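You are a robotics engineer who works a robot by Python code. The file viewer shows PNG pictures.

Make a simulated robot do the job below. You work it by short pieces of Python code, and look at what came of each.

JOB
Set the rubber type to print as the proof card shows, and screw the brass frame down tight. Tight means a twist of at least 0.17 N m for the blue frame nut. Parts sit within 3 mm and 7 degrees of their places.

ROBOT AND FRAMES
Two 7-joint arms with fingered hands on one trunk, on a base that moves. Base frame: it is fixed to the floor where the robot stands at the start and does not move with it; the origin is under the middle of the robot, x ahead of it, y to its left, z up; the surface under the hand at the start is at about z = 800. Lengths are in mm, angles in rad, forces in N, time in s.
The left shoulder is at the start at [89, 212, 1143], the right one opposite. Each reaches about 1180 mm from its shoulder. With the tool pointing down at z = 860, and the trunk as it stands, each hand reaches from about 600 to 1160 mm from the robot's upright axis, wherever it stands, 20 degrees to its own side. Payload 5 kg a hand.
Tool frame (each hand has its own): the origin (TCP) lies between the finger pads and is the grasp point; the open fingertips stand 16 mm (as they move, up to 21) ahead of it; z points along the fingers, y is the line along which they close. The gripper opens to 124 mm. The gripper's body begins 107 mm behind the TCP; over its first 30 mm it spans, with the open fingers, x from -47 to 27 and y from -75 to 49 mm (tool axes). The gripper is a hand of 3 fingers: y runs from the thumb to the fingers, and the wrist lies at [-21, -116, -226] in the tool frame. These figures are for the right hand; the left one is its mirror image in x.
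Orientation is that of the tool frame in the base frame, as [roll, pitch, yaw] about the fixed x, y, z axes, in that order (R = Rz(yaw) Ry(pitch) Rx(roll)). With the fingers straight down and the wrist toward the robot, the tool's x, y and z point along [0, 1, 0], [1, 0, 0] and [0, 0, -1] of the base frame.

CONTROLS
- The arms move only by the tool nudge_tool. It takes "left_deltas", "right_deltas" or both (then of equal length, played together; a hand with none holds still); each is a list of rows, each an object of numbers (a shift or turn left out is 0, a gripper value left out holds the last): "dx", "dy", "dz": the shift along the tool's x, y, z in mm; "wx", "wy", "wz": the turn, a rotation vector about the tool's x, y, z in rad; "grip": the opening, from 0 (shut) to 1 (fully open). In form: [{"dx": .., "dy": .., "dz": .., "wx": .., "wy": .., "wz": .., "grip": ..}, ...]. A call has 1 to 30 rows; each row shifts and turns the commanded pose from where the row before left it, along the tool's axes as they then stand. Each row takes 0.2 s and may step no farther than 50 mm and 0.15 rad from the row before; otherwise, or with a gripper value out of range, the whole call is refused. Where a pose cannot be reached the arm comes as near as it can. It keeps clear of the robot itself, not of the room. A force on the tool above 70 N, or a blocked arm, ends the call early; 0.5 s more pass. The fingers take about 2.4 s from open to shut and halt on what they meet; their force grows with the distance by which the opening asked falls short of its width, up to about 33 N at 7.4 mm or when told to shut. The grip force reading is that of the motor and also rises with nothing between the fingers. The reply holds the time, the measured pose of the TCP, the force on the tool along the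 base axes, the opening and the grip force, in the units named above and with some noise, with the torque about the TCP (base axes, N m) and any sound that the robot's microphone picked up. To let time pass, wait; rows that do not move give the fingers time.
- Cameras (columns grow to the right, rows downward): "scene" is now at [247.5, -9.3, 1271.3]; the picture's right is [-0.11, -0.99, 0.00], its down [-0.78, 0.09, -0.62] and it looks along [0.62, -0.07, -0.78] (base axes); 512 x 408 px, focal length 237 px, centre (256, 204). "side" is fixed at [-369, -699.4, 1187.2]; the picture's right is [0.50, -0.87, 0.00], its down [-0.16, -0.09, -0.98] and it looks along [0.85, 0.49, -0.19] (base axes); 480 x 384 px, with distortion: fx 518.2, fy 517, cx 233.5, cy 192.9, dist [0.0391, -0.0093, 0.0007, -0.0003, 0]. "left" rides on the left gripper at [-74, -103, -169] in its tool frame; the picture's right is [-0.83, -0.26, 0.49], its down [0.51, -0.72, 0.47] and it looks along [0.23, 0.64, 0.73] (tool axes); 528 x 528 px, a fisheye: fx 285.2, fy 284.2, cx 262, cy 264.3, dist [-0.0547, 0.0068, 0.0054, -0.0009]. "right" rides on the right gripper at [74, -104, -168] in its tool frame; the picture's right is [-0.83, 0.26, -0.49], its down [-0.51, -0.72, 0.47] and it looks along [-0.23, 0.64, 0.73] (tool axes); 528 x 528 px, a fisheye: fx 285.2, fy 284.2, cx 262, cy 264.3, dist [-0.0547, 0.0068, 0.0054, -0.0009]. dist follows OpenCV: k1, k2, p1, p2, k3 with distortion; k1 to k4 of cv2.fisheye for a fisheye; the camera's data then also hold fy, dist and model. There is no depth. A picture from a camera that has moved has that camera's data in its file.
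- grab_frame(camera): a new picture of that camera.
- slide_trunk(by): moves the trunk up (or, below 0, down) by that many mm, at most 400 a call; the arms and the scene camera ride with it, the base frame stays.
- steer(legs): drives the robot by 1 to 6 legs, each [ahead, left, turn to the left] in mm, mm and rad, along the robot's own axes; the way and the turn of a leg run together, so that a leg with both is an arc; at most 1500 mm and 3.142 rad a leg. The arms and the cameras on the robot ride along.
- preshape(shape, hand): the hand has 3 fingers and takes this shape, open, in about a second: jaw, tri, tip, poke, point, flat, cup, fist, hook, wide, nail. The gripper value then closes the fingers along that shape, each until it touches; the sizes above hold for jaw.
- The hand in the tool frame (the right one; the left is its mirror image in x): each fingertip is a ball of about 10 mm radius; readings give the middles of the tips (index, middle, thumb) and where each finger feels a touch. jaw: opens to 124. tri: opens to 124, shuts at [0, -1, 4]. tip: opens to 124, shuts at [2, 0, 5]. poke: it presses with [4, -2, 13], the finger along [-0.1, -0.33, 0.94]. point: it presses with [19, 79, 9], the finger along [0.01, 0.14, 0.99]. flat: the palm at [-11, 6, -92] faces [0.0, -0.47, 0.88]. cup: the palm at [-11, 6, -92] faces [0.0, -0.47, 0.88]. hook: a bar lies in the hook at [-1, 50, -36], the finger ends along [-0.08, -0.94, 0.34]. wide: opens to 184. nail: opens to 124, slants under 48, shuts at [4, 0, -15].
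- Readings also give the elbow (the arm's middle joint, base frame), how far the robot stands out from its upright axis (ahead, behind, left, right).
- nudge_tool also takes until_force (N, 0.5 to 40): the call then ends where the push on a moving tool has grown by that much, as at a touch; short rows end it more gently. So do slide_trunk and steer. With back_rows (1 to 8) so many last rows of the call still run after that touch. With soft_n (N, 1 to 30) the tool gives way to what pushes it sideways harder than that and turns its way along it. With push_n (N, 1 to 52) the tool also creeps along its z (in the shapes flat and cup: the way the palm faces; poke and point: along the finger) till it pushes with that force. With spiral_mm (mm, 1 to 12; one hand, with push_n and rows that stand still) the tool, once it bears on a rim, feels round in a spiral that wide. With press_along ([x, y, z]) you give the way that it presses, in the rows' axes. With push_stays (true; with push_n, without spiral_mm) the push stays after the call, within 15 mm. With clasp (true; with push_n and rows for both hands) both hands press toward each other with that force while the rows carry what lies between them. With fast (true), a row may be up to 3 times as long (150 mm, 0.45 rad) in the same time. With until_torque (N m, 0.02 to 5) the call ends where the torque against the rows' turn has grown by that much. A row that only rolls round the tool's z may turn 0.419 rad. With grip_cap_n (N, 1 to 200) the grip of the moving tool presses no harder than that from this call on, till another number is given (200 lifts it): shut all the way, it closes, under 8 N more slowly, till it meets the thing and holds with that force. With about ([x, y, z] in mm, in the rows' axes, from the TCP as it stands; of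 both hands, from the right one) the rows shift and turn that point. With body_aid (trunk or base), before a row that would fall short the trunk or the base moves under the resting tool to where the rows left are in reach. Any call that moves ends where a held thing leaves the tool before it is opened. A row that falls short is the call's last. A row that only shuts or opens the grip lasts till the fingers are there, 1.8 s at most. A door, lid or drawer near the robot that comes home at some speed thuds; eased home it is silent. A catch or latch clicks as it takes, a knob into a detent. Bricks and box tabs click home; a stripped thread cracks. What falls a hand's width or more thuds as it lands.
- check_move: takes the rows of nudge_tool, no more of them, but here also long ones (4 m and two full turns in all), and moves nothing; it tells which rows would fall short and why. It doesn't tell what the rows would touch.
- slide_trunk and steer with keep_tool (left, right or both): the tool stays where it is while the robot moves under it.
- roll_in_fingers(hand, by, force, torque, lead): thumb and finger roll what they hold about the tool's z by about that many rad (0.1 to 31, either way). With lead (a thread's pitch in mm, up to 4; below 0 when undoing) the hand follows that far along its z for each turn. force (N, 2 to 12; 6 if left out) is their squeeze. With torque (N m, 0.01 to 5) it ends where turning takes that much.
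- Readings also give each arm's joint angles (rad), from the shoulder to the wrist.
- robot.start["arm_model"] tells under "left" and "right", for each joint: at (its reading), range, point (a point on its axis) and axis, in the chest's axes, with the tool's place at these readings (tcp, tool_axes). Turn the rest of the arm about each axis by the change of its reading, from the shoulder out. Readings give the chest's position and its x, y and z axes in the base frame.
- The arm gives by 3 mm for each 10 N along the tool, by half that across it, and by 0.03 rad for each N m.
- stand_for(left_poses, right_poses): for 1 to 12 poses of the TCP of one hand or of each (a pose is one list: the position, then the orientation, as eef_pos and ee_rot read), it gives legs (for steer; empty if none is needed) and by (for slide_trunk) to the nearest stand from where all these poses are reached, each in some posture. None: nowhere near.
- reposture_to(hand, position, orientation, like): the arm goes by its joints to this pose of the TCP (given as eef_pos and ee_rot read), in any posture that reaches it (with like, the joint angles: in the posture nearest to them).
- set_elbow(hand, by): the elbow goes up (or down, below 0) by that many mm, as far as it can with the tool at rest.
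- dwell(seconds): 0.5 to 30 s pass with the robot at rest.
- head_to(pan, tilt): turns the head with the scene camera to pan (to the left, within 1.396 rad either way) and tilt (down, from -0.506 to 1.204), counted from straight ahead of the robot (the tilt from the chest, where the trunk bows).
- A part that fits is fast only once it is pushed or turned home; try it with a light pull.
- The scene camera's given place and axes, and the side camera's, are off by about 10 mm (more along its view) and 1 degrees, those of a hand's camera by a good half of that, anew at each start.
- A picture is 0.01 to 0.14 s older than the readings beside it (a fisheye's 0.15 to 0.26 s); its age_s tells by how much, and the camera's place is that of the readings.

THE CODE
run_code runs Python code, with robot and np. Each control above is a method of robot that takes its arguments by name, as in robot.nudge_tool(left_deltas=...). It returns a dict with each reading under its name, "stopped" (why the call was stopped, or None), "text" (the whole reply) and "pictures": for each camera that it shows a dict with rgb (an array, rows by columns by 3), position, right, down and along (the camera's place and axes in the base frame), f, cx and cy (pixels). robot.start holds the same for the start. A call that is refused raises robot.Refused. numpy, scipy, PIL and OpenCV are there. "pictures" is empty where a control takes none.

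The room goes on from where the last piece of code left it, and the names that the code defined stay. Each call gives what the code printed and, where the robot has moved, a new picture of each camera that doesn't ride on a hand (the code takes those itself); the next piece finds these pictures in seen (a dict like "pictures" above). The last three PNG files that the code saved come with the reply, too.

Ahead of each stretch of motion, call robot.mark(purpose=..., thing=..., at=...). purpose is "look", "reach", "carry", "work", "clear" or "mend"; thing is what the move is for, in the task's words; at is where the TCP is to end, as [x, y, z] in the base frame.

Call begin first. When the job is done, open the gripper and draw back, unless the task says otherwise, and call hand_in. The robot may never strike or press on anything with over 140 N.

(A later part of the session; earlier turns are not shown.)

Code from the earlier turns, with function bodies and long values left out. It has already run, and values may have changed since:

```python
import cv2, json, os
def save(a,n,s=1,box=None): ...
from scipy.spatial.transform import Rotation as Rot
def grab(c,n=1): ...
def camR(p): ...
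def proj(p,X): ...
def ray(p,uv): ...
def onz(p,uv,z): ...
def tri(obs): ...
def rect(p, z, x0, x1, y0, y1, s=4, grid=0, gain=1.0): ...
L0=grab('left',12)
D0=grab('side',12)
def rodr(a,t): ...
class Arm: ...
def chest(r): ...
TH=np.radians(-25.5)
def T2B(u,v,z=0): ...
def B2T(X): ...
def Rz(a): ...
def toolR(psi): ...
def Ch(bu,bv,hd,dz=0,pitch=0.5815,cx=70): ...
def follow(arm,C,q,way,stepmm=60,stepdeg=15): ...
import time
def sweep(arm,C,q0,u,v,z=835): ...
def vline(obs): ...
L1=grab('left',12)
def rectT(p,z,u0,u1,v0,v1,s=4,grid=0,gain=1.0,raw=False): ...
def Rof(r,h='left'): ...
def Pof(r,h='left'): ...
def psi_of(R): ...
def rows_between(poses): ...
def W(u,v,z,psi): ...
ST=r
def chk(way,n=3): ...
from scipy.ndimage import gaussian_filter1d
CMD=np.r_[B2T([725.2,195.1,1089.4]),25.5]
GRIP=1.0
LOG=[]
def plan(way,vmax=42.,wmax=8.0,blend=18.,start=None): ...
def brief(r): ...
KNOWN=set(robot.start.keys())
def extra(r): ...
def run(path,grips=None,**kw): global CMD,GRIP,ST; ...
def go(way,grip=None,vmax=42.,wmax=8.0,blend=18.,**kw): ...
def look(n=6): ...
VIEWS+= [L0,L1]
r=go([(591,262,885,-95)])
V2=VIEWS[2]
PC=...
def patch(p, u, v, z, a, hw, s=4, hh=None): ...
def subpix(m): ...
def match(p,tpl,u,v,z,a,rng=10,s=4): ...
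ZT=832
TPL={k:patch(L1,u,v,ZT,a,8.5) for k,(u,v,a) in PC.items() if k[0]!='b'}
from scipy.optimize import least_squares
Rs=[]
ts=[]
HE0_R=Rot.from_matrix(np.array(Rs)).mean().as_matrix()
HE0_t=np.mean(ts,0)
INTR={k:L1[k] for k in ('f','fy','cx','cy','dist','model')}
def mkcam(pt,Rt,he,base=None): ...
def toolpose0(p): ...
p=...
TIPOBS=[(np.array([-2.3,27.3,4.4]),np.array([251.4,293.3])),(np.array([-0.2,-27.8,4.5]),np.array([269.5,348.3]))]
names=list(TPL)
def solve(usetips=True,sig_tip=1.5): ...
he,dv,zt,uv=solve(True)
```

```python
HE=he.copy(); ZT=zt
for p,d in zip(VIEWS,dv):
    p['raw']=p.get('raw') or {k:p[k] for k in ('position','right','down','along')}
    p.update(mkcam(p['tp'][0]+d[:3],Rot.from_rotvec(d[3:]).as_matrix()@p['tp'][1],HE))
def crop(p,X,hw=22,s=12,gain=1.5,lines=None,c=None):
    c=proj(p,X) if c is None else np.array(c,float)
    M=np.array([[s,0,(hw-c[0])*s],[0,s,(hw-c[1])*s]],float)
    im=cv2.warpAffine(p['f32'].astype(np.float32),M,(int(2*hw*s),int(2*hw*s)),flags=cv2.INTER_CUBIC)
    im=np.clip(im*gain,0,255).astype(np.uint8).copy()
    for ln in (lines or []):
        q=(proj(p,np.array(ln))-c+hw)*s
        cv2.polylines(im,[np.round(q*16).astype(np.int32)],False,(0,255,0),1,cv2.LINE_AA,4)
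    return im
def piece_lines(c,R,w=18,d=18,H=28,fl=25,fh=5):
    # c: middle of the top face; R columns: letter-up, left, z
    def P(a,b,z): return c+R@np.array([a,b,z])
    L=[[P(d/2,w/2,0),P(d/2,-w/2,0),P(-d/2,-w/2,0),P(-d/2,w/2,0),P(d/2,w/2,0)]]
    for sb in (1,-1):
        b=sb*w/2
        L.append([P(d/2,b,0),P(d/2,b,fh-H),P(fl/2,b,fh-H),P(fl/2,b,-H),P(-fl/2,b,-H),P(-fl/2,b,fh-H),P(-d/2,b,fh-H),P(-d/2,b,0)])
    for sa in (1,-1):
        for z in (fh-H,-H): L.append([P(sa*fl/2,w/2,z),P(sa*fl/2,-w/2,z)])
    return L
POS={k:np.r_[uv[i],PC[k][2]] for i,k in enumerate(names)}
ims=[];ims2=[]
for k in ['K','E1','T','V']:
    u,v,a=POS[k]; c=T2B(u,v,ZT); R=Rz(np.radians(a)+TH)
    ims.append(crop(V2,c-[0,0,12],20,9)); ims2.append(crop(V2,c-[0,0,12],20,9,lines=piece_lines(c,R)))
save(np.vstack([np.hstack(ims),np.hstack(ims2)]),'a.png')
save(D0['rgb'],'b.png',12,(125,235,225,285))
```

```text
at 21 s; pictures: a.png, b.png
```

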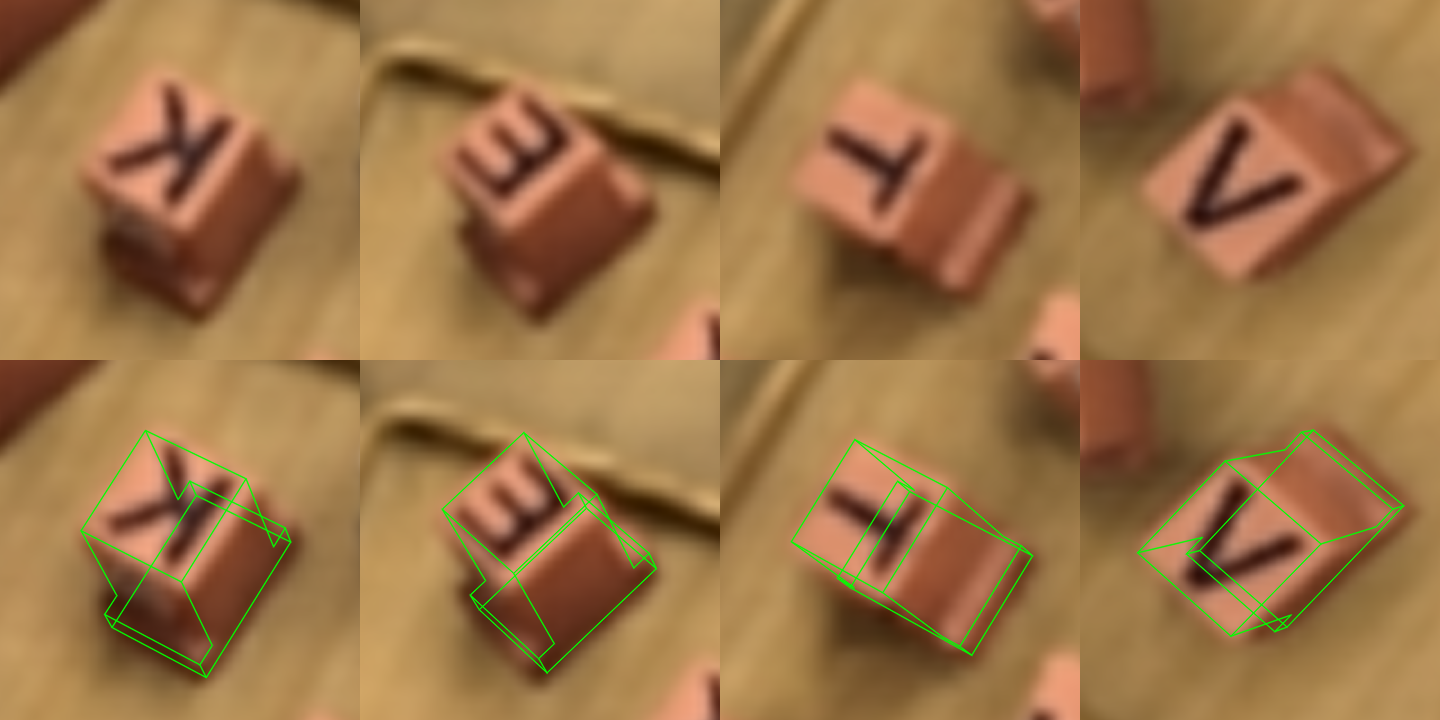

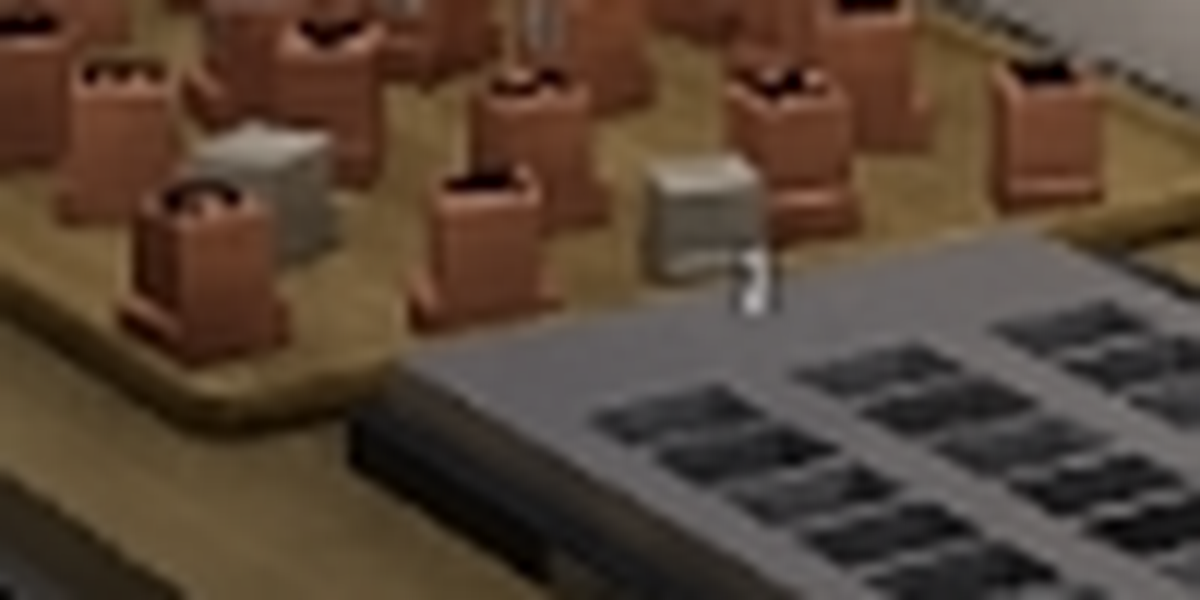

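```python
SS=6
def faces(D):
    w,d,H,fl,fh=D[:5]; b=w/2
    F=[]
    for s in (1,-1):
        F.append(('fe',[(s*fl/2,b,-H),(s*fl/2,-b,-H),(s*fl/2,-b,fh-H),(s*fl/2,b,fh-H)],(s,0,0)))
    F.append(('ft',[(fl/2,b,fh-H),(fl/2,-b,fh-H),(-fl/2,-b,fh-H),(-fl/2,b,fh-H)],(0,0,1)))
    for s in (1,-1):
        F.append(('be',[(s*d/2,b,fh-H),(s*d/2,-b,fh-H),(s*d/2,-b,0),(s*d/2,b,0)],(s,0,0)))
    for s in (1,-1):
        F.append(('sd',[(d/2,s*b,0),(d/2,s*b,fh-H),(fl/2,s*b,fh-H),(fl/2,s*b,-H),(-fl/2,s*b,-H),(-fl/2,s*b,fh-H),(-d/2,s*b,fh-H),(-d/2,s*b,0)],(0,s,0)))
    F.append(('tp',[(d/2,b,0),(d/2,-b,0),(-d/2,-b,0),(-d/2,b,0)],(0,0,1)))
    return F
FID={'fe':1,'ft':2,'be':3,'sd':4,'tp':5}
def poly(lab,p,X,org,val):
    q=((proj(p,X)-org+0.5)*SS-0.5)
    cv2.fillPoly(lab,[np.round(q*16).astype(np.int32)],int(val),cv2.LINE_8,4)
def render(p,c,R,D,org,n,sig=0.75):
    lab=np.zeros((n*SS,n*SS),np.uint8)
    for nm,pts,nr in faces(D):
        X=c+np.array(pts)@R.T
        if (p['position']-X[0])@(R@np.array(nr))>0: poly(lab,p,X,org,FID[nm])
    cov=[cv2.resize(cv2.GaussianBlur((lab==i).astype(np.float32),(0,0),sig*SS),(n,n),interpolation=cv2.INTER_AREA) for i in range(6)]
    return np.stack(cov,-1)
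def wmask(p,c,R,D,org,n,glyph=True):
    lab=np.zeros((n*SS,n*SS),np.uint8)
    if glyph:
        g=7.3
        poly(lab,p,c+np.array([(g,6.3,.5),(g,-6.3,.5),(-g,-6.3,.5),(-g,6.3,.5)])@R.T,org,1)
        X=c+np.array([(-D[1]/2,6.5,-3),(-D[1]/2,-6.5,-3),(-D[1]/2,-6.5,-17),(-D[1]/2,6.5,-17)])@R.T
        if (p['position']-X[0])@(-R[:,0])>0: poly(lab,p,X,org,1)
    m=cv2.resize(cv2.GaussianBlur(lab.astype(np.float32),(0,0),0.8*SS),(n,n),interpolation=cv2.INTER_AREA)
    cov=render(p,c,R,D,org,n,1.6)
    return np.clip(1-m*4,0,1)*(cov[...,0]<0.97)
def feat(im):
    im=im+6.; s=im.sum(-1)
    return np.stack([np.log(s)*0.25,(im[...,0]-im[...,1])/s*2.5,(im[...,1]-im[...,2])/s*1.5],-1)
class Fit:
    def __init__(s,p,c,R,D,glyph=True,extra=None):
        s.p=p; dist=np.linalg.norm(c-p['position']); s.n=int(48*300/dist)+8
        s.org=np.round(proj(p,c-R[:,2]*D[2]/2)-s.n/2).astype(int); o=s.org; n=s.n
        s.ok=o.min()>=0 and o.max()+n<528
        if not s.ok: return
        s.im=p['f32'][o[1]:o[1]+n,o[0]:o[0]+n].astype(float); s.w=wmask(p,c,R,D,o,n,glyph)
        if extra is not None: s.w=s.w*extra[o[1]:o[1]+n,o[0]:o[0]+n]
        s.m=s.w>0.02; yy,xx=np.mgrid[:n,:n]/n-0.5; s.xy=np.stack([xx[s.m],yy[s.m]],-1)
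        s.rw=np.ones(s.m.sum())
    def res(s,c,R,D,upd=False):
        cov=render(s.p,c,R,D,s.org,s.n)[s.m]; x,y=s.xy[:,:1],s.xy[:,1:]
        A=np.hstack([cov,cov[:,:1]*x,cov[:,:1]*y,cov[:,:1]*x*y,cov[:,:1]*x*x,cov[:,:1]*y*y]); I=s.im[s.m]; w=(s.w[s.m]*s.rw)[:,None]
        co=np.linalg.solve((A*w).T@(A*w)+1e-3*np.eye(A.shape[1]),(A*w).T@(I*w))
        M=np.maximum(A@co,0); e=feat(M)-feat(I)
        if upd: s.rw=1/np.sqrt(1+(np.linalg.norm(e,axis=1)/0.04)**2)
        s.model=M
        return (e*w).ravel()
def gn(fun,x0,steps,it=6,prior=None):
    x=np.array(x0,float); steps=np.array(steps,float)
    for k in range(it):
        fun(x,True); r0=fun(x,False); J=[]
        for i in range(len(x)):
            d=np.zeros(len(x)); d[i]=steps[i]; J.append((fun(x+d,False)-fun(x-d,False))/2)
        J=np.array(J).T; H=J.T@J
        dx=-np.linalg.solve(H+1e-6*np.eye(len(x)),J.T@r0); dx=np.clip(dx*1.2,-5,5); x+=dx*steps
        if np.abs(dx).max()<0.08: break
    return x,np.sqrt(np.mean(r0**2)),np.sqrt(np.diag(np.linalg.inv(H+1e-9*np.eye(len(x))))*np.mean(r0**2))*steps
def pose3(u,v,a,z): return T2B(u,v,z),Rz(np.radians(a)+TH)
DIM=np.array([18,18,28,26,5.])
t0=time.time()
sel=['K','T','V','J','2','A2','B']
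x=np.r_[DIM,ZT,np.array([POS[k] for k in sel]).ravel()]
for rep in range(2):
    FS={k:[f for f in [Fit(p,*pose3(*x[6+3*i:9+3*i],x[5]),x[:5]) for p in (L1,V2)] if f.ok] for i,k in enumerate(sel)}
    for i,k in enumerate(sel):
        x[6+3*i:9+3*i]=gn(lambda y,upd:np.concatenate([f.res(*pose3(*y,x[5]),x[:5],upd) for f in FS[k]]),x[6+3*i:9+3*i],[.25,.25,1],4)[0]
    y,e,sd=gn(lambda y,upd:np.concatenate([f.res(*pose3(*x[6+3*i:9+3*i],y[5]),y[:5],upd) for i,k in enumerate(sel) for f in FS[k]]),x[:6],[.3,.3,.4,.3,.4,.4],3)
    x[:6]=y; print(y.round(2),e,sd.round(2),time.time()-t0)
for i,k in enumerate(sel): print(k,POS[k].round(1),x[6+3*i:9+3*i].round(1))
```

```text
[ 18.83  19.26  28.37  26.79   7.57 835.56] 0.012010438751804785 [0.01 0.02 0.06 0.03 0.07 0.03] 9.520784854888916
[ 19.23  19.37  27.79  27.11   7.65 835.46] 0.011636198335101782 [0.01 0.02 0.05 0.03 0.06 0.03] 18.96277642250061
K [588.3 261.2 -95. ] [587.3 261.8 -99.7]
T [641.  345.3 180. ] [640.5 346.  179.3]
V [527.6 476.2 -96. ] [526.7 475.6 -99.8]
J [593.  359.2  10. ] [591.9 358.2  12. ]
2 [ 546.2  292.2 -184. ] [ 544.5  292.2 -187.6]
A2 [ 527.   348.1 -125. ] [ 527.8  348.3 -124.1]
B [532.9 392.1  -4. ] [532.5 392.7  -7.6]
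at 21 s; pictures: none, as the robot has not moved
```

```python
DIM=np.array([19.2,19.3,28,27,7.]); DIMB=np.array([19.2,19.3,22,27,7.])
ZT=835.3
FP={}
def fitpiece(k,views,x0,zt=None):
    bl=k[0]=='b'; D=DIMB if bl else DIM; z=(ZT if zt is None else zt)-(DIM[2]-D[2])
    x=np.array(x0,float)
    for rep in range(2):
        fs=[f for f in [Fit(p,*pose3(*x,z),D,not bl) for p in views] if f.ok]
        x,e,sd=gn(lambda y,upd:np.concatenate([f.res(*pose3(*y,z),D,upd) for f in fs]),x,[.25,.25,1],5)
    return x,e
POS['b1']=np.array([552,238,-100.]); POS['b2']=np.array([490,304,28.])
for k in POS:
    vs=[L1,V2] if k not in('4','F') else [L0,L1]
    FP[k],e=fitpiece(k,vs,POS[k]); print(k,FP[k].round(1),(FP[k]-POS[k]).round(1),round(e,4))
im=rectT(L1,ZT,430,680,210,520,4.5,0,1.8)
for k,(u,v,a) in FP.items():
    c=np.array([u,v]); d=np.array([np.cos(np.radians(a)),np.sin(np.radians(a))]); l=np.array([-d[1],d[0]])
    q=np.array([c+9.5*(sx*d+sy*l) for sx,sy in[(1,1),(1,-1),(-1,-1),(-1,1)]])
    f=lambda q:np.round(np.stack([(520-q[...,1])*4.5,(680-q[...,0])*4.5],-1)).astype(np.int32)
    cv2.polylines(im,[f(q)],True,(0,255,0),1,cv2.LINE_AA); cv2.polylines(im,[f(np.array([c+9.5*d,c+18*d]))],False,(0,0,255),2)
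save(im,'a.png')
```

```text
7 [640.8 486.5   0.9] [-0.   1.   0.9] 0.0127
F [641.1 439.6   3.3] [0.2 0.  3.3] 0.0103
4 [647.3 395.4 -82. ] [-0.8 -0.1  3. ] 0.0112
T [640.7 346.  179.1] [-0.3  0.7 -0.9] 0.0121
A1 [631.2 302.4 -33.2] [-0.  -1.  -3.2] 0.0116
E1 [ 634.9  238.  -113.2] [-0.4  1.6 -3.2] 0.0146
P [605.9 492.   85.9] [-0.8 -0.4 -2.1] 0.0136
3 [ 5.866e+02  4.396e+02 -2.000e-01] [-0.2  0.4 -0.2] 0.0108
D1 [580.2 404.6  25. ] [-1.7 -0.6 -3. ] 0.0112
J [592.2 358.1  11.8] [-0.8 -1.1  1.8] 0.0113
K [587.4 261.6 -99. ] [-0.9  0.4 -4. ] 0.0124
C1 [567.2 476.5  42.5] [-1.5 -0.8  0.5] 0.0125
V [ 526.8  475.6 -100. ] [-0.8 -0.6 -4. ] 0.01
B [532.6 392.6  -7.3] [-0.3  0.5 -3.3] 0.0106
A2 [ 527.9  348.3 -124.1] [0.9 0.2 0.9] 0.0126
2 [ 544.6  292.  -187.6] [-1.6 -0.2 -3.6] 0.0128
A3 [ 505.3  237.3 -201.2] [-1.1  1.  -1.2] 0.0146
E2 [ 481.   346.8 -207.2] [ 1.  -0.   2.8] 0.0126
R [478.7 392.7  -5.4] [ 0.9 -0.3 -5.4] 0.0119
1 [ 480.2  433.4 -184.7] [ 0.5  0.4 -1.7] 0.0102
D2 [ 460.7  483.9 -185.9] [ 0.2 -0.1 -1.9] 0.0116
C2 [ 456.5  258.6 -176.7] [ 0.2 -0.4  0.3] 0.0155
b1 [ 552.9  235.7 -105.8] [ 0.9 -2.3 -5.8] 0.0112
b2 [489.9 302.8  28.2] [-0.1 -1.2  0.2] 0.0102
at 21 s; pictures: a.png
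```

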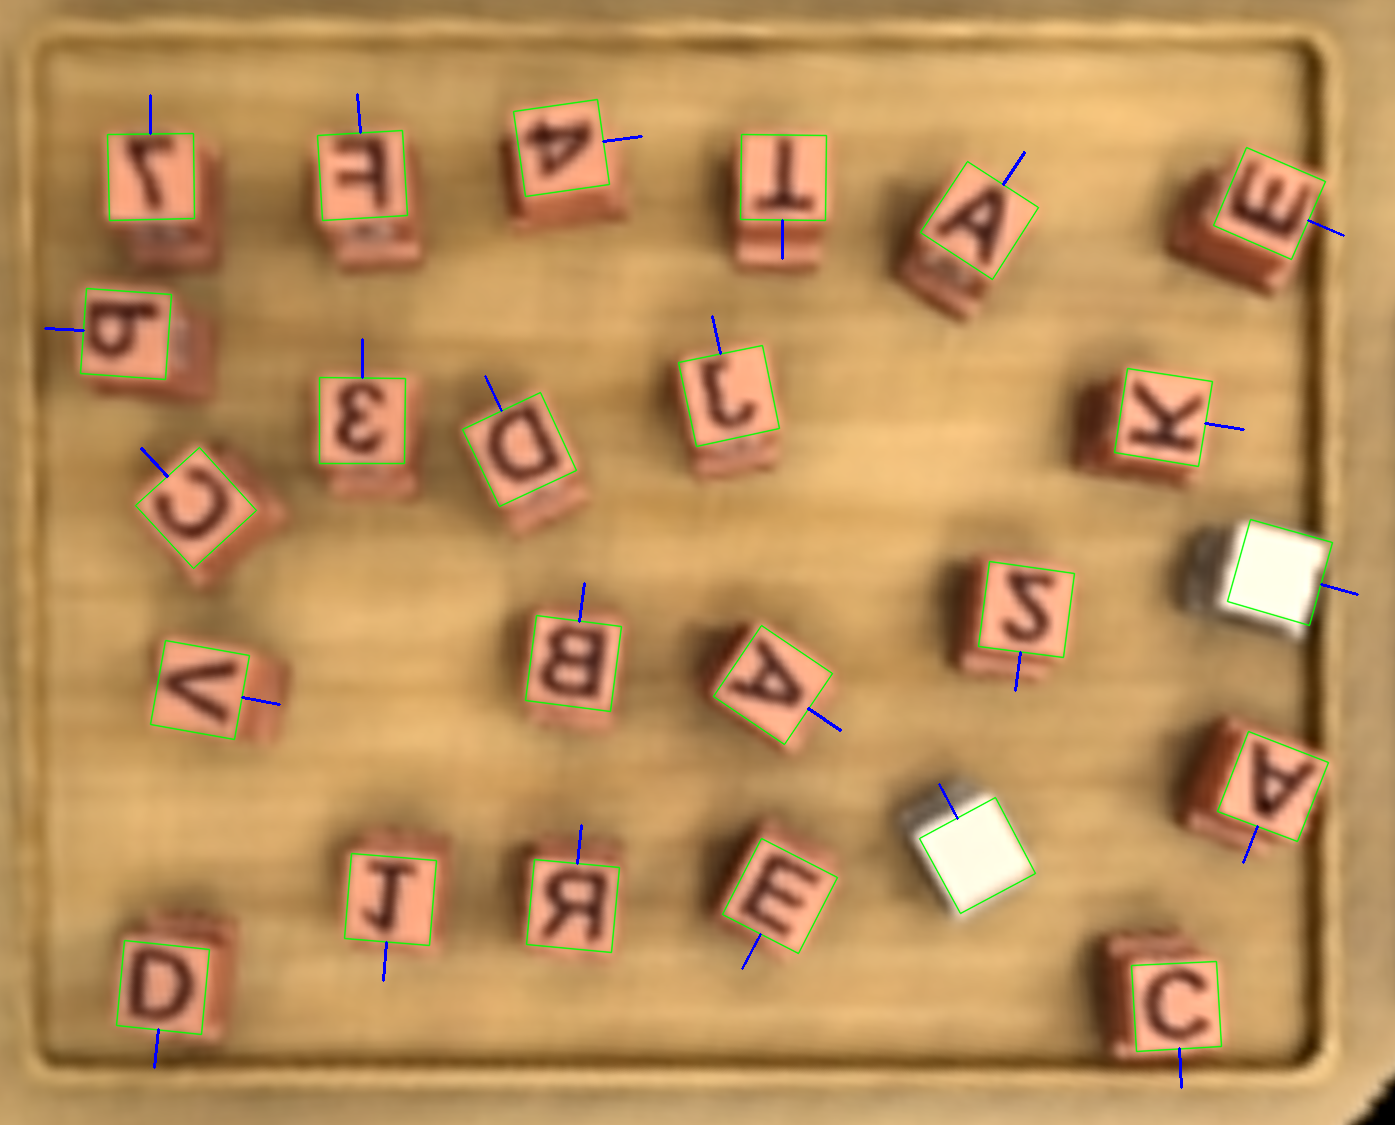

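```python
def at_tool(u,v,psi,ox=-1.3,oy=0.):
    # TCP (u,v) such that the tool point (ox,oy) is at (u,v)
    a=np.radians(psi); y=np.array([np.cos(a),np.sin(a)]); x=np.array([-y[1],y[0]])
    return np.array([u,v])-ox*x-oy*y
tu,tv=at_tool(587.6,261.0,-99)
r=go([(tu,tv,858,-99),(tu,tv,829,-99)],vmax=12,blend=6,until_force=4)
S4=grab('scene',8); Dd=grab('side',8); Rr=grab('right',8)
save(S4['rgb'],'a.png',12,(205,165,285,235))
save(Rr['rgb'],'b.png',10,(0,170,90,270))
print(r['left_fingertips'])
```

```text
t 23.6 meas [588.3 261.1 829.9] psi -98.9 tilt [ 0.2 -0.1] | cmd [588.9 260.8 829.  -99. ] | F [-1.2  0.5 -0.3] gap 32.6 gf 0.1 elbow [222. 484. 920.] stop None {"left joints allow a turn about the tool's z of": [1.92, -2.618]}
[[-2.3, 27.3, 4.4], [12.1, -4.2, -57.2], [-0.2, -27.8, 4.5]]
at 24 s; pictures: scene, side, a.png, b.png
```

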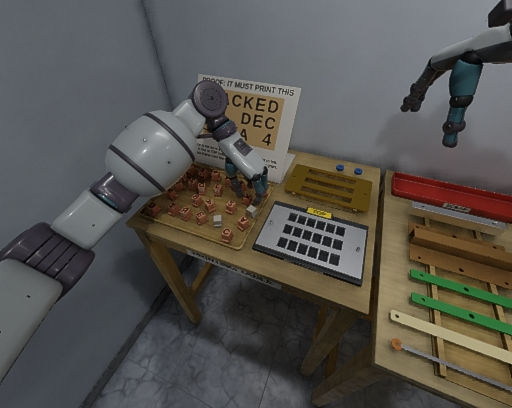

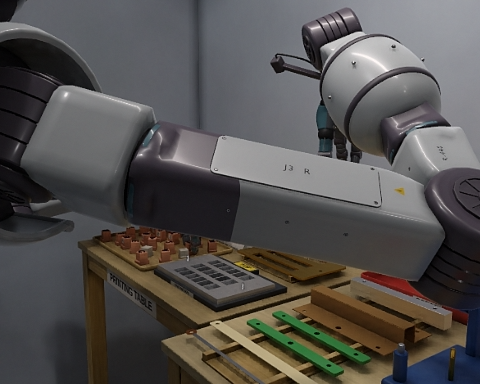

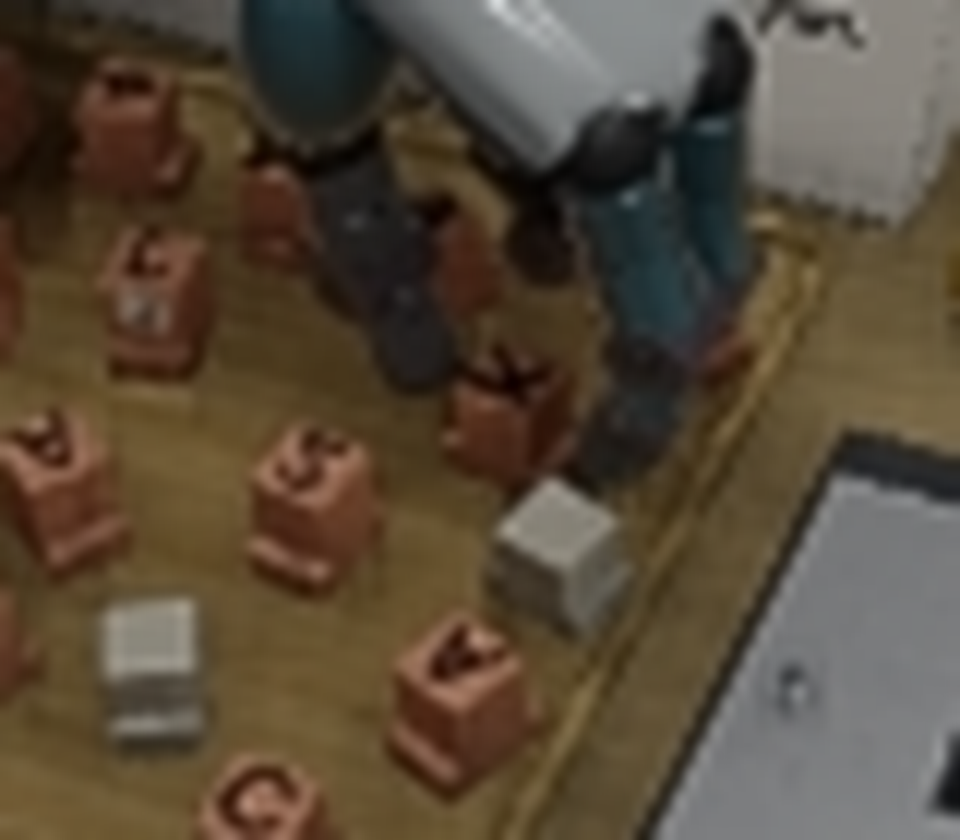

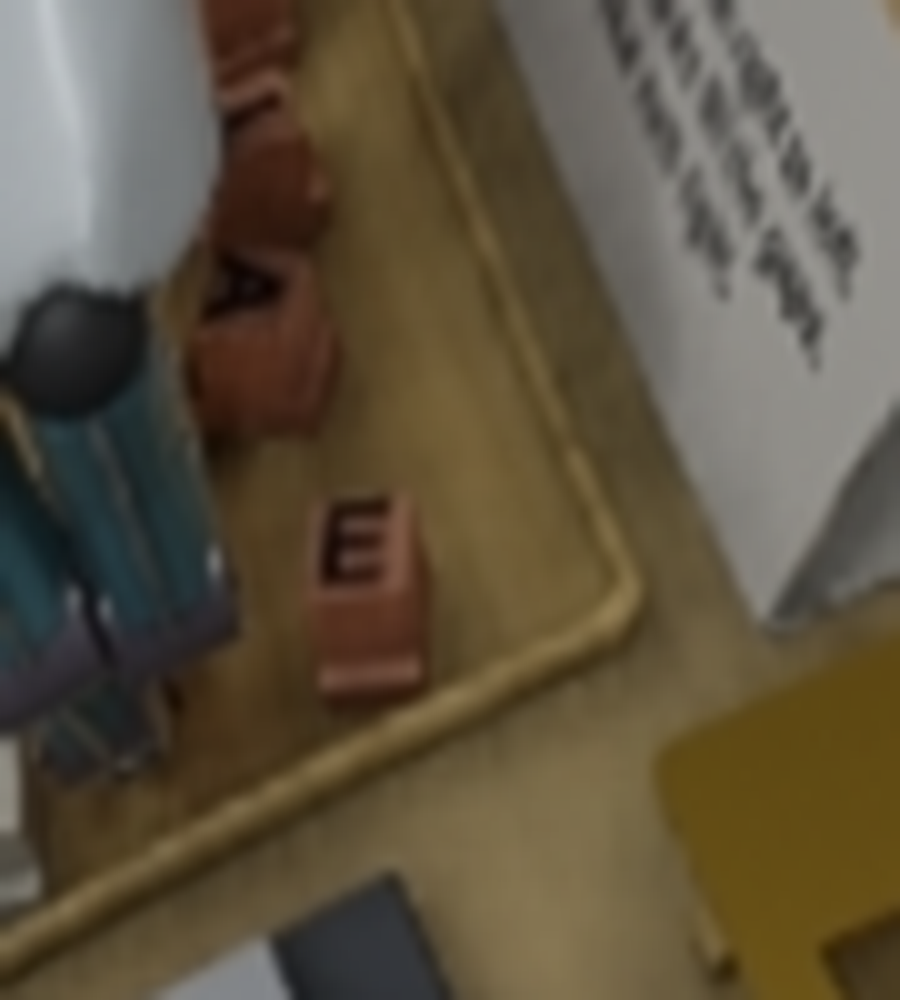

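```python
def grip(g,**kw):
    global ST,GRIP
    r=robot.nudge_tool(left_deltas=[dict(grip=float(g))],**kw); ST=r; GRIP=g
    LOG.append((CMD.copy(),{k:v for k,v in r.items() if k!='pictures'}))
    print(brief(r),extra(r),r['left_fingertips']); return r
r=grip(0,grip_cap_n=10)
S5=grab('scene',8)
save(S5['rgb'],'a.png',12,(205,165,285,235))
```

```text
t 25.1 meas [588.3 261.  829.9] psi -98.9 tilt [ 0.2 -0.1] | cmd [588.9 260.8 829.  -99. ] | F [-0.1  0.2 -0.8] gap 16.8 gf 10.2 elbow [222. 484. 920.] stop None {'left_mean force': [0.13, 0.0, 0.19], 'left_touch': [[-1.9, 10.4, 5.2], None, [0.2, -9.8, 3.8]], 'right_mean force': [0.07, -0.09, -0.06], "left joints allow a turn about the tool's z of": [1.92, -2.618]} [[-3.1, 17.0, 4.5], [12.1, -3.7, -64.1], [0.2, -18.4, 3.3]]
at 25 s; pictures: scene, side, a.png
```

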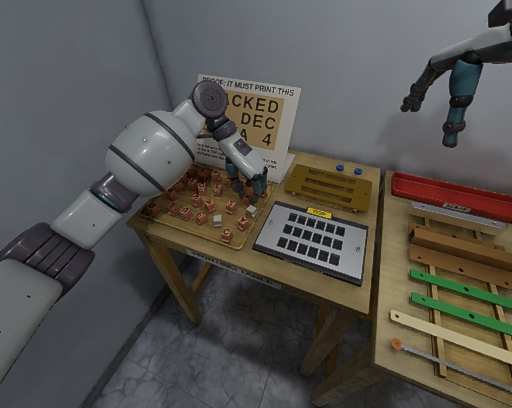

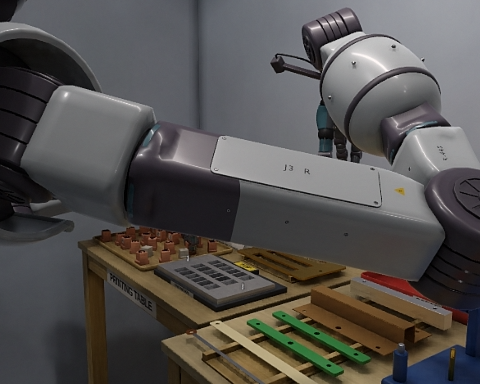

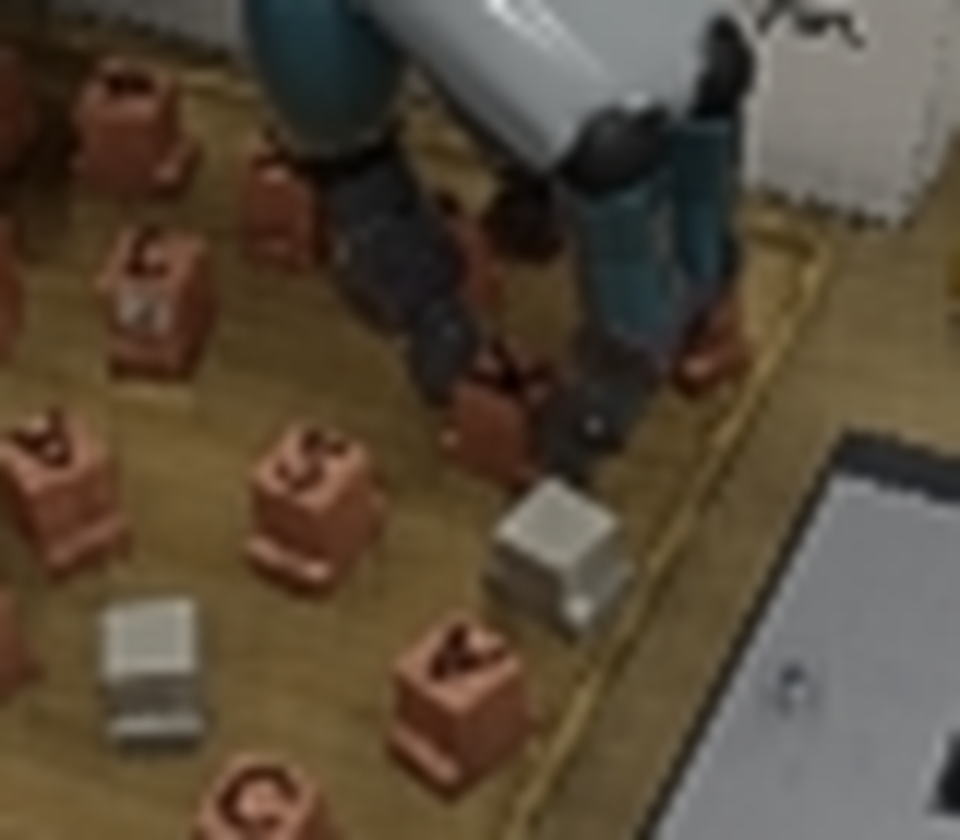

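```python
robot.mark(purpose='carry',thing='rubber type K',at=list(T2B(567,72,842)))
r=go([(CMD[0],CMD[1],880,-99),(575,175,895,-40)])
V3=look(); save(V3['rgb'],'a.png',2)
r=go([(567,72,880,0)])
V4=look(); save(V4['rgb'],'b.png',2)
save(V4['rgb'],'c.png',9,(205,265,335,395))
print(r['left_touch'],r['left_fingertips'])
```

```text
t 27.8 meas [576.2 175.4 894.3] psi -40.2 tilt [-0.1 -0. ] | cmd [575. 175. 895. -40.] | F [ 0.2 -0.1  0.1] gap 16.7 gf 9.4 elbow [188. 496. 905.] stop None {'left_touch': [[-2.2, 10.7, 5.2], None, [1.0, -10.7, 2.6]], "left joints allow a turn about the tool's z of": [3.142, -2.618]}
t 29.7 meas [566.6  72.7 878.7] psi 0.2 tilt [ 0.  -0.2] | cmd [567.  72. 880.   0.] | F [-1.1  0.4 -0.5] gap 16.7 gf 9.9 elbow [252. 413. 882.] stop None {'left_touch': [[-2.7, 10.4, 5.2], None, [-0.3, -10.1, 3.0]], "left joints allow a turn about the tool's z of": [4.014, -1.745]}
[[-2.7, 10.4, 5.2], None, [-0.3, -10.1, 3.0]] [[-3.1, 17.0, 4.5], [12.2, -2.9, -70.2], [0.2, -18.4, 3.3]]
at 30 s; pictures: scene, side, a.png, b.png, c.png
```

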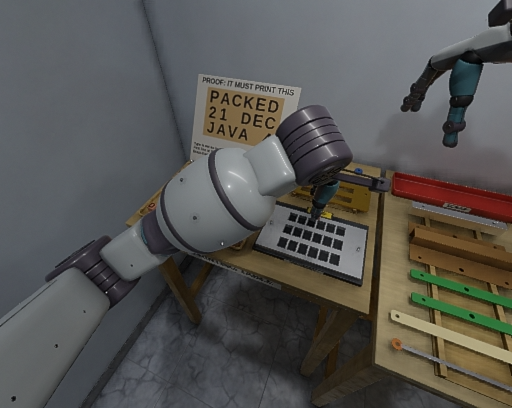

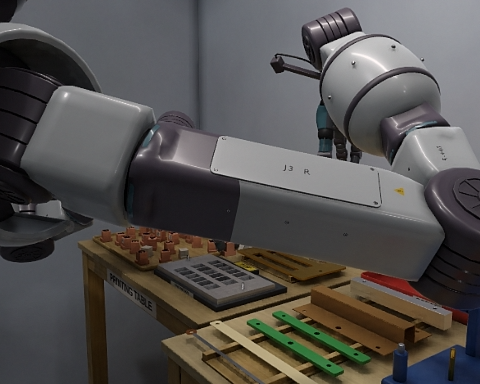

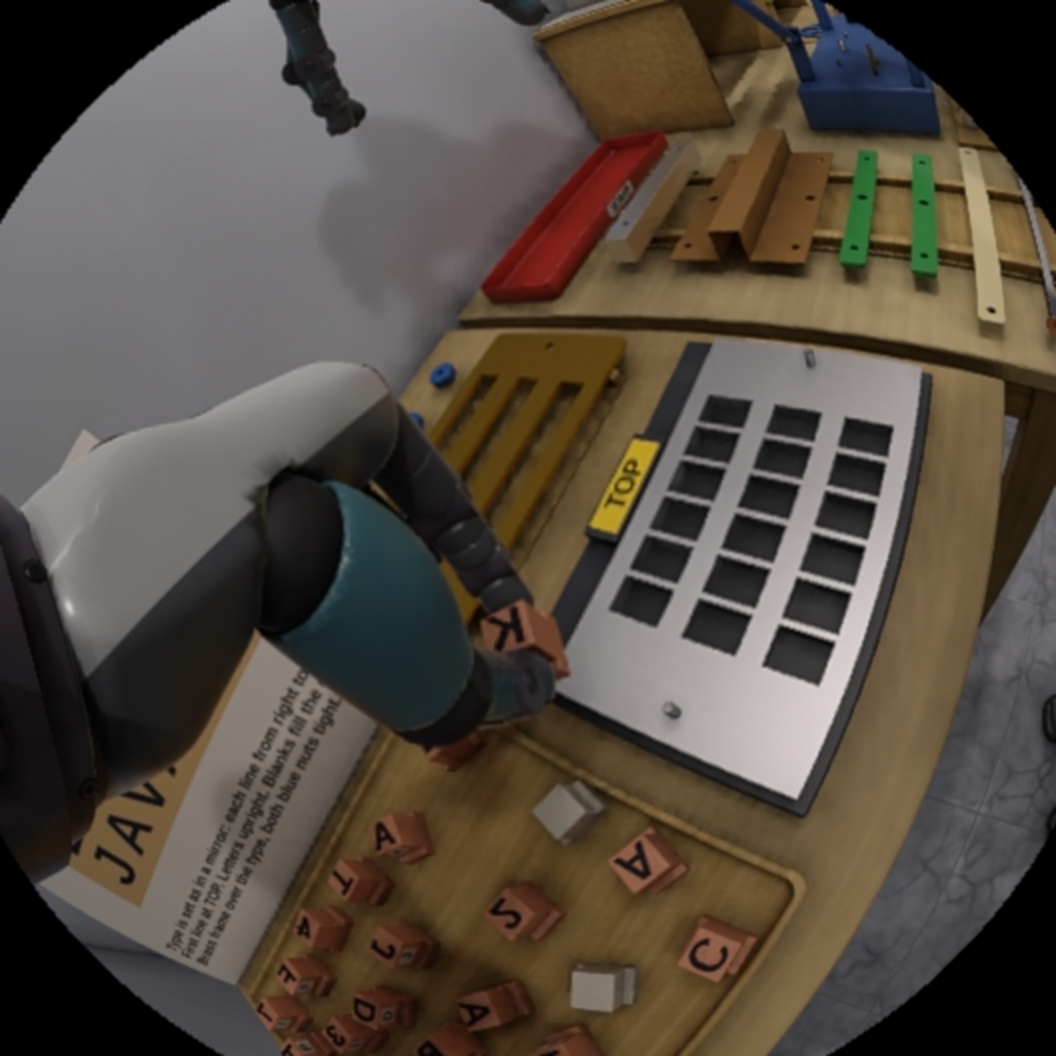

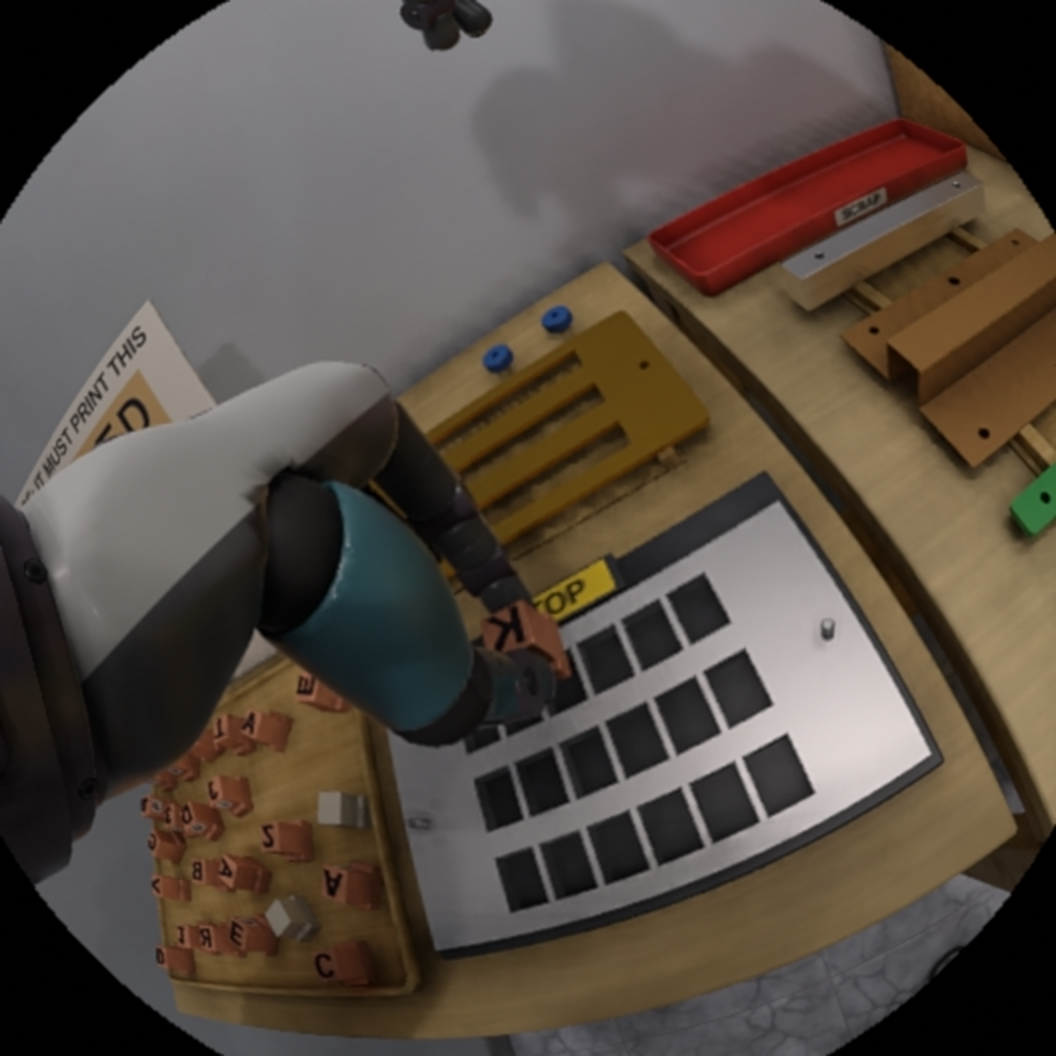

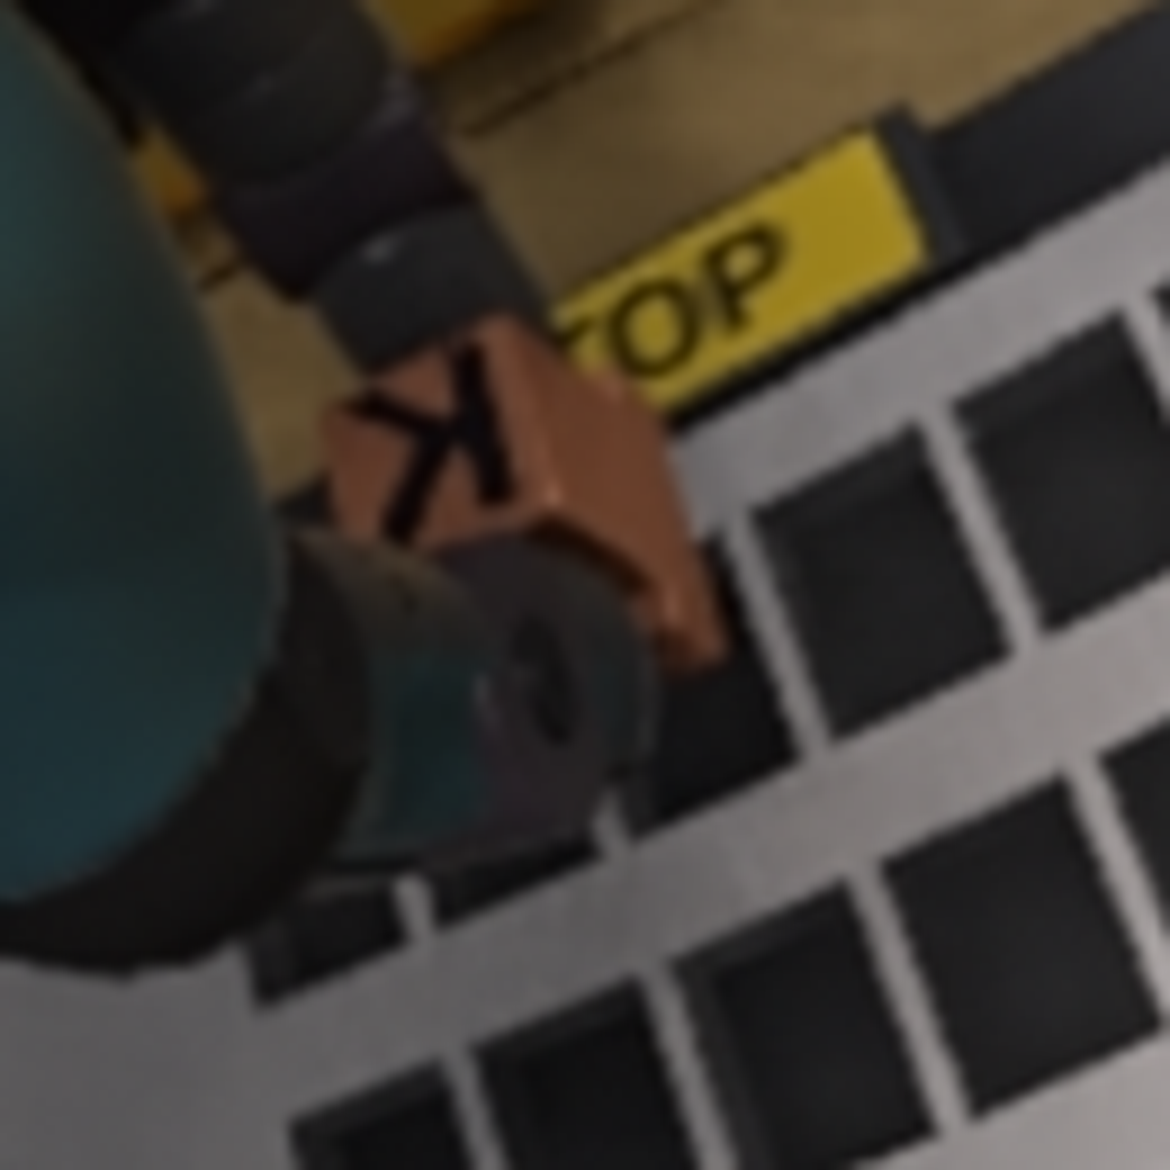

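```python
HOLD=np.array([526.,62.,0.,823.,24.,42.])  # u,v,angle,z,pitch across,pitch rows
def pocket(i,j,H=None):
    # i: line 0..2 from the top; j: 0..5 from the right
    H=HOLD if H is None else H; a=np.radians(H[2]); du=(1-i)*H[5]; dv_=(j-2.5)*H[4]
    return np.array([H[0]+du*np.cos(a)-dv_*np.sin(a),H[1]+du*np.sin(a)+dv_*np.cos(a),H[3]])
def setcam(p,d=np.zeros(6)):
    if 'tp' not in p: p['tp']=toolpose0(p)
    p['d']=np.array(d); p['tool']=(p['tp'][0]+d[:3],Rot.from_rotvec(d[3:]).as_matrix()@p['tp'][1]); p.update(mkcam(*p['tool'],HE))
HANDMASK=np.zeros((528,528),np.uint8)
cv2.fillPoly(HANDMASK,[np.array([(0,240),(70,205),(160,175),(198,185),(205,205),(245,255),(272,295),(290,325),(290,345),(278,362),(240,370),(215,378),(180,362),(130,325),(100,385),(50,405),(35,440),(0,450)])],1)
def visible(p,X,mask=HANDMASK):
    q=proj(p,np.atleast_2d(X))
    if (np.hypot(q[:,0]-262,q[:,1]-264)>285).any() or q.min()<3 or q.max()>524: return False
    return not mask[q[:,1].astype(int),q[:,0].astype(int)].any()
def edge(prof,xs,sign):
    g=np.gradient(gaussian_filter1d(prof,1.0))*sign; i=g.argmax()
    if i<2 or i>len(g)-3: return None
    lo=max(i-5,0); hi=min(i+6,len(g)); w=np.clip(g[lo:hi]-0.35*g[i],0,None)
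    return (w*xs[lo:hi]).sum()/w.sum(),g[i]
def find_pockets(p,skip=(),rng=3.0):
    out={}; sz=[]
    for i in range(3):
        for j in range(6):
            if (i,j) in skip: continue
            u,v,z=pocket(i,j)
            if not visible(p,np.array([T2B(u+a,v+b,z) for a in(-16,0,16) for b in(-12,0,12)])): continue
            for it in range(2):
                im=patch(p,u,v,z,HOLD[2],15,4,19).mean(-1); xs=(np.arange(120)+.5)/4-15; ys=(np.arange(152)+.5)/4-19
                pr=im[np.abs(ys)<9].mean(0); pc=im[:,np.abs(xs)<6].mean(1); rr=rng if it==0 else 2.0
                e=[]
                for prof,cs,c0,sg in((pr,xs,-10.3,-1),(pr,xs,10.3,1),(pc,ys,-14,-1),(pc,ys,14,1)):
                    m=np.abs(cs-c0)<rr; e.append(edge(prof[m],cs[m],sg))
                if any(x is None or x[1]<1.5 for x in e): e=None; break
                u-=(e[2][0]+e[3][0])/2; v-=(e[0][0]+e[1][0])/2
            if e is None: continue
            w,l=e[1][0]-e[0][0],e[3][0]-e[2][0]
            if abs(w-20.4)>1.3 or abs(l-28)>1.3: continue
            out[(i,j)]=proj(p,T2B(u,v,z)); sz.append((w,l,u-pocket(i,j)[0],v-pocket(i,j)[1]))
    return out,np.array(sz)
for p in (V3,V4): setcam(p)
for n,p in (('a',V3),('b',V4)): save(rectT(p,823,440,640,-70,210,4,20,1.4),n+'.png')
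```

```text
at 30 s; pictures: a.png, b.png
```

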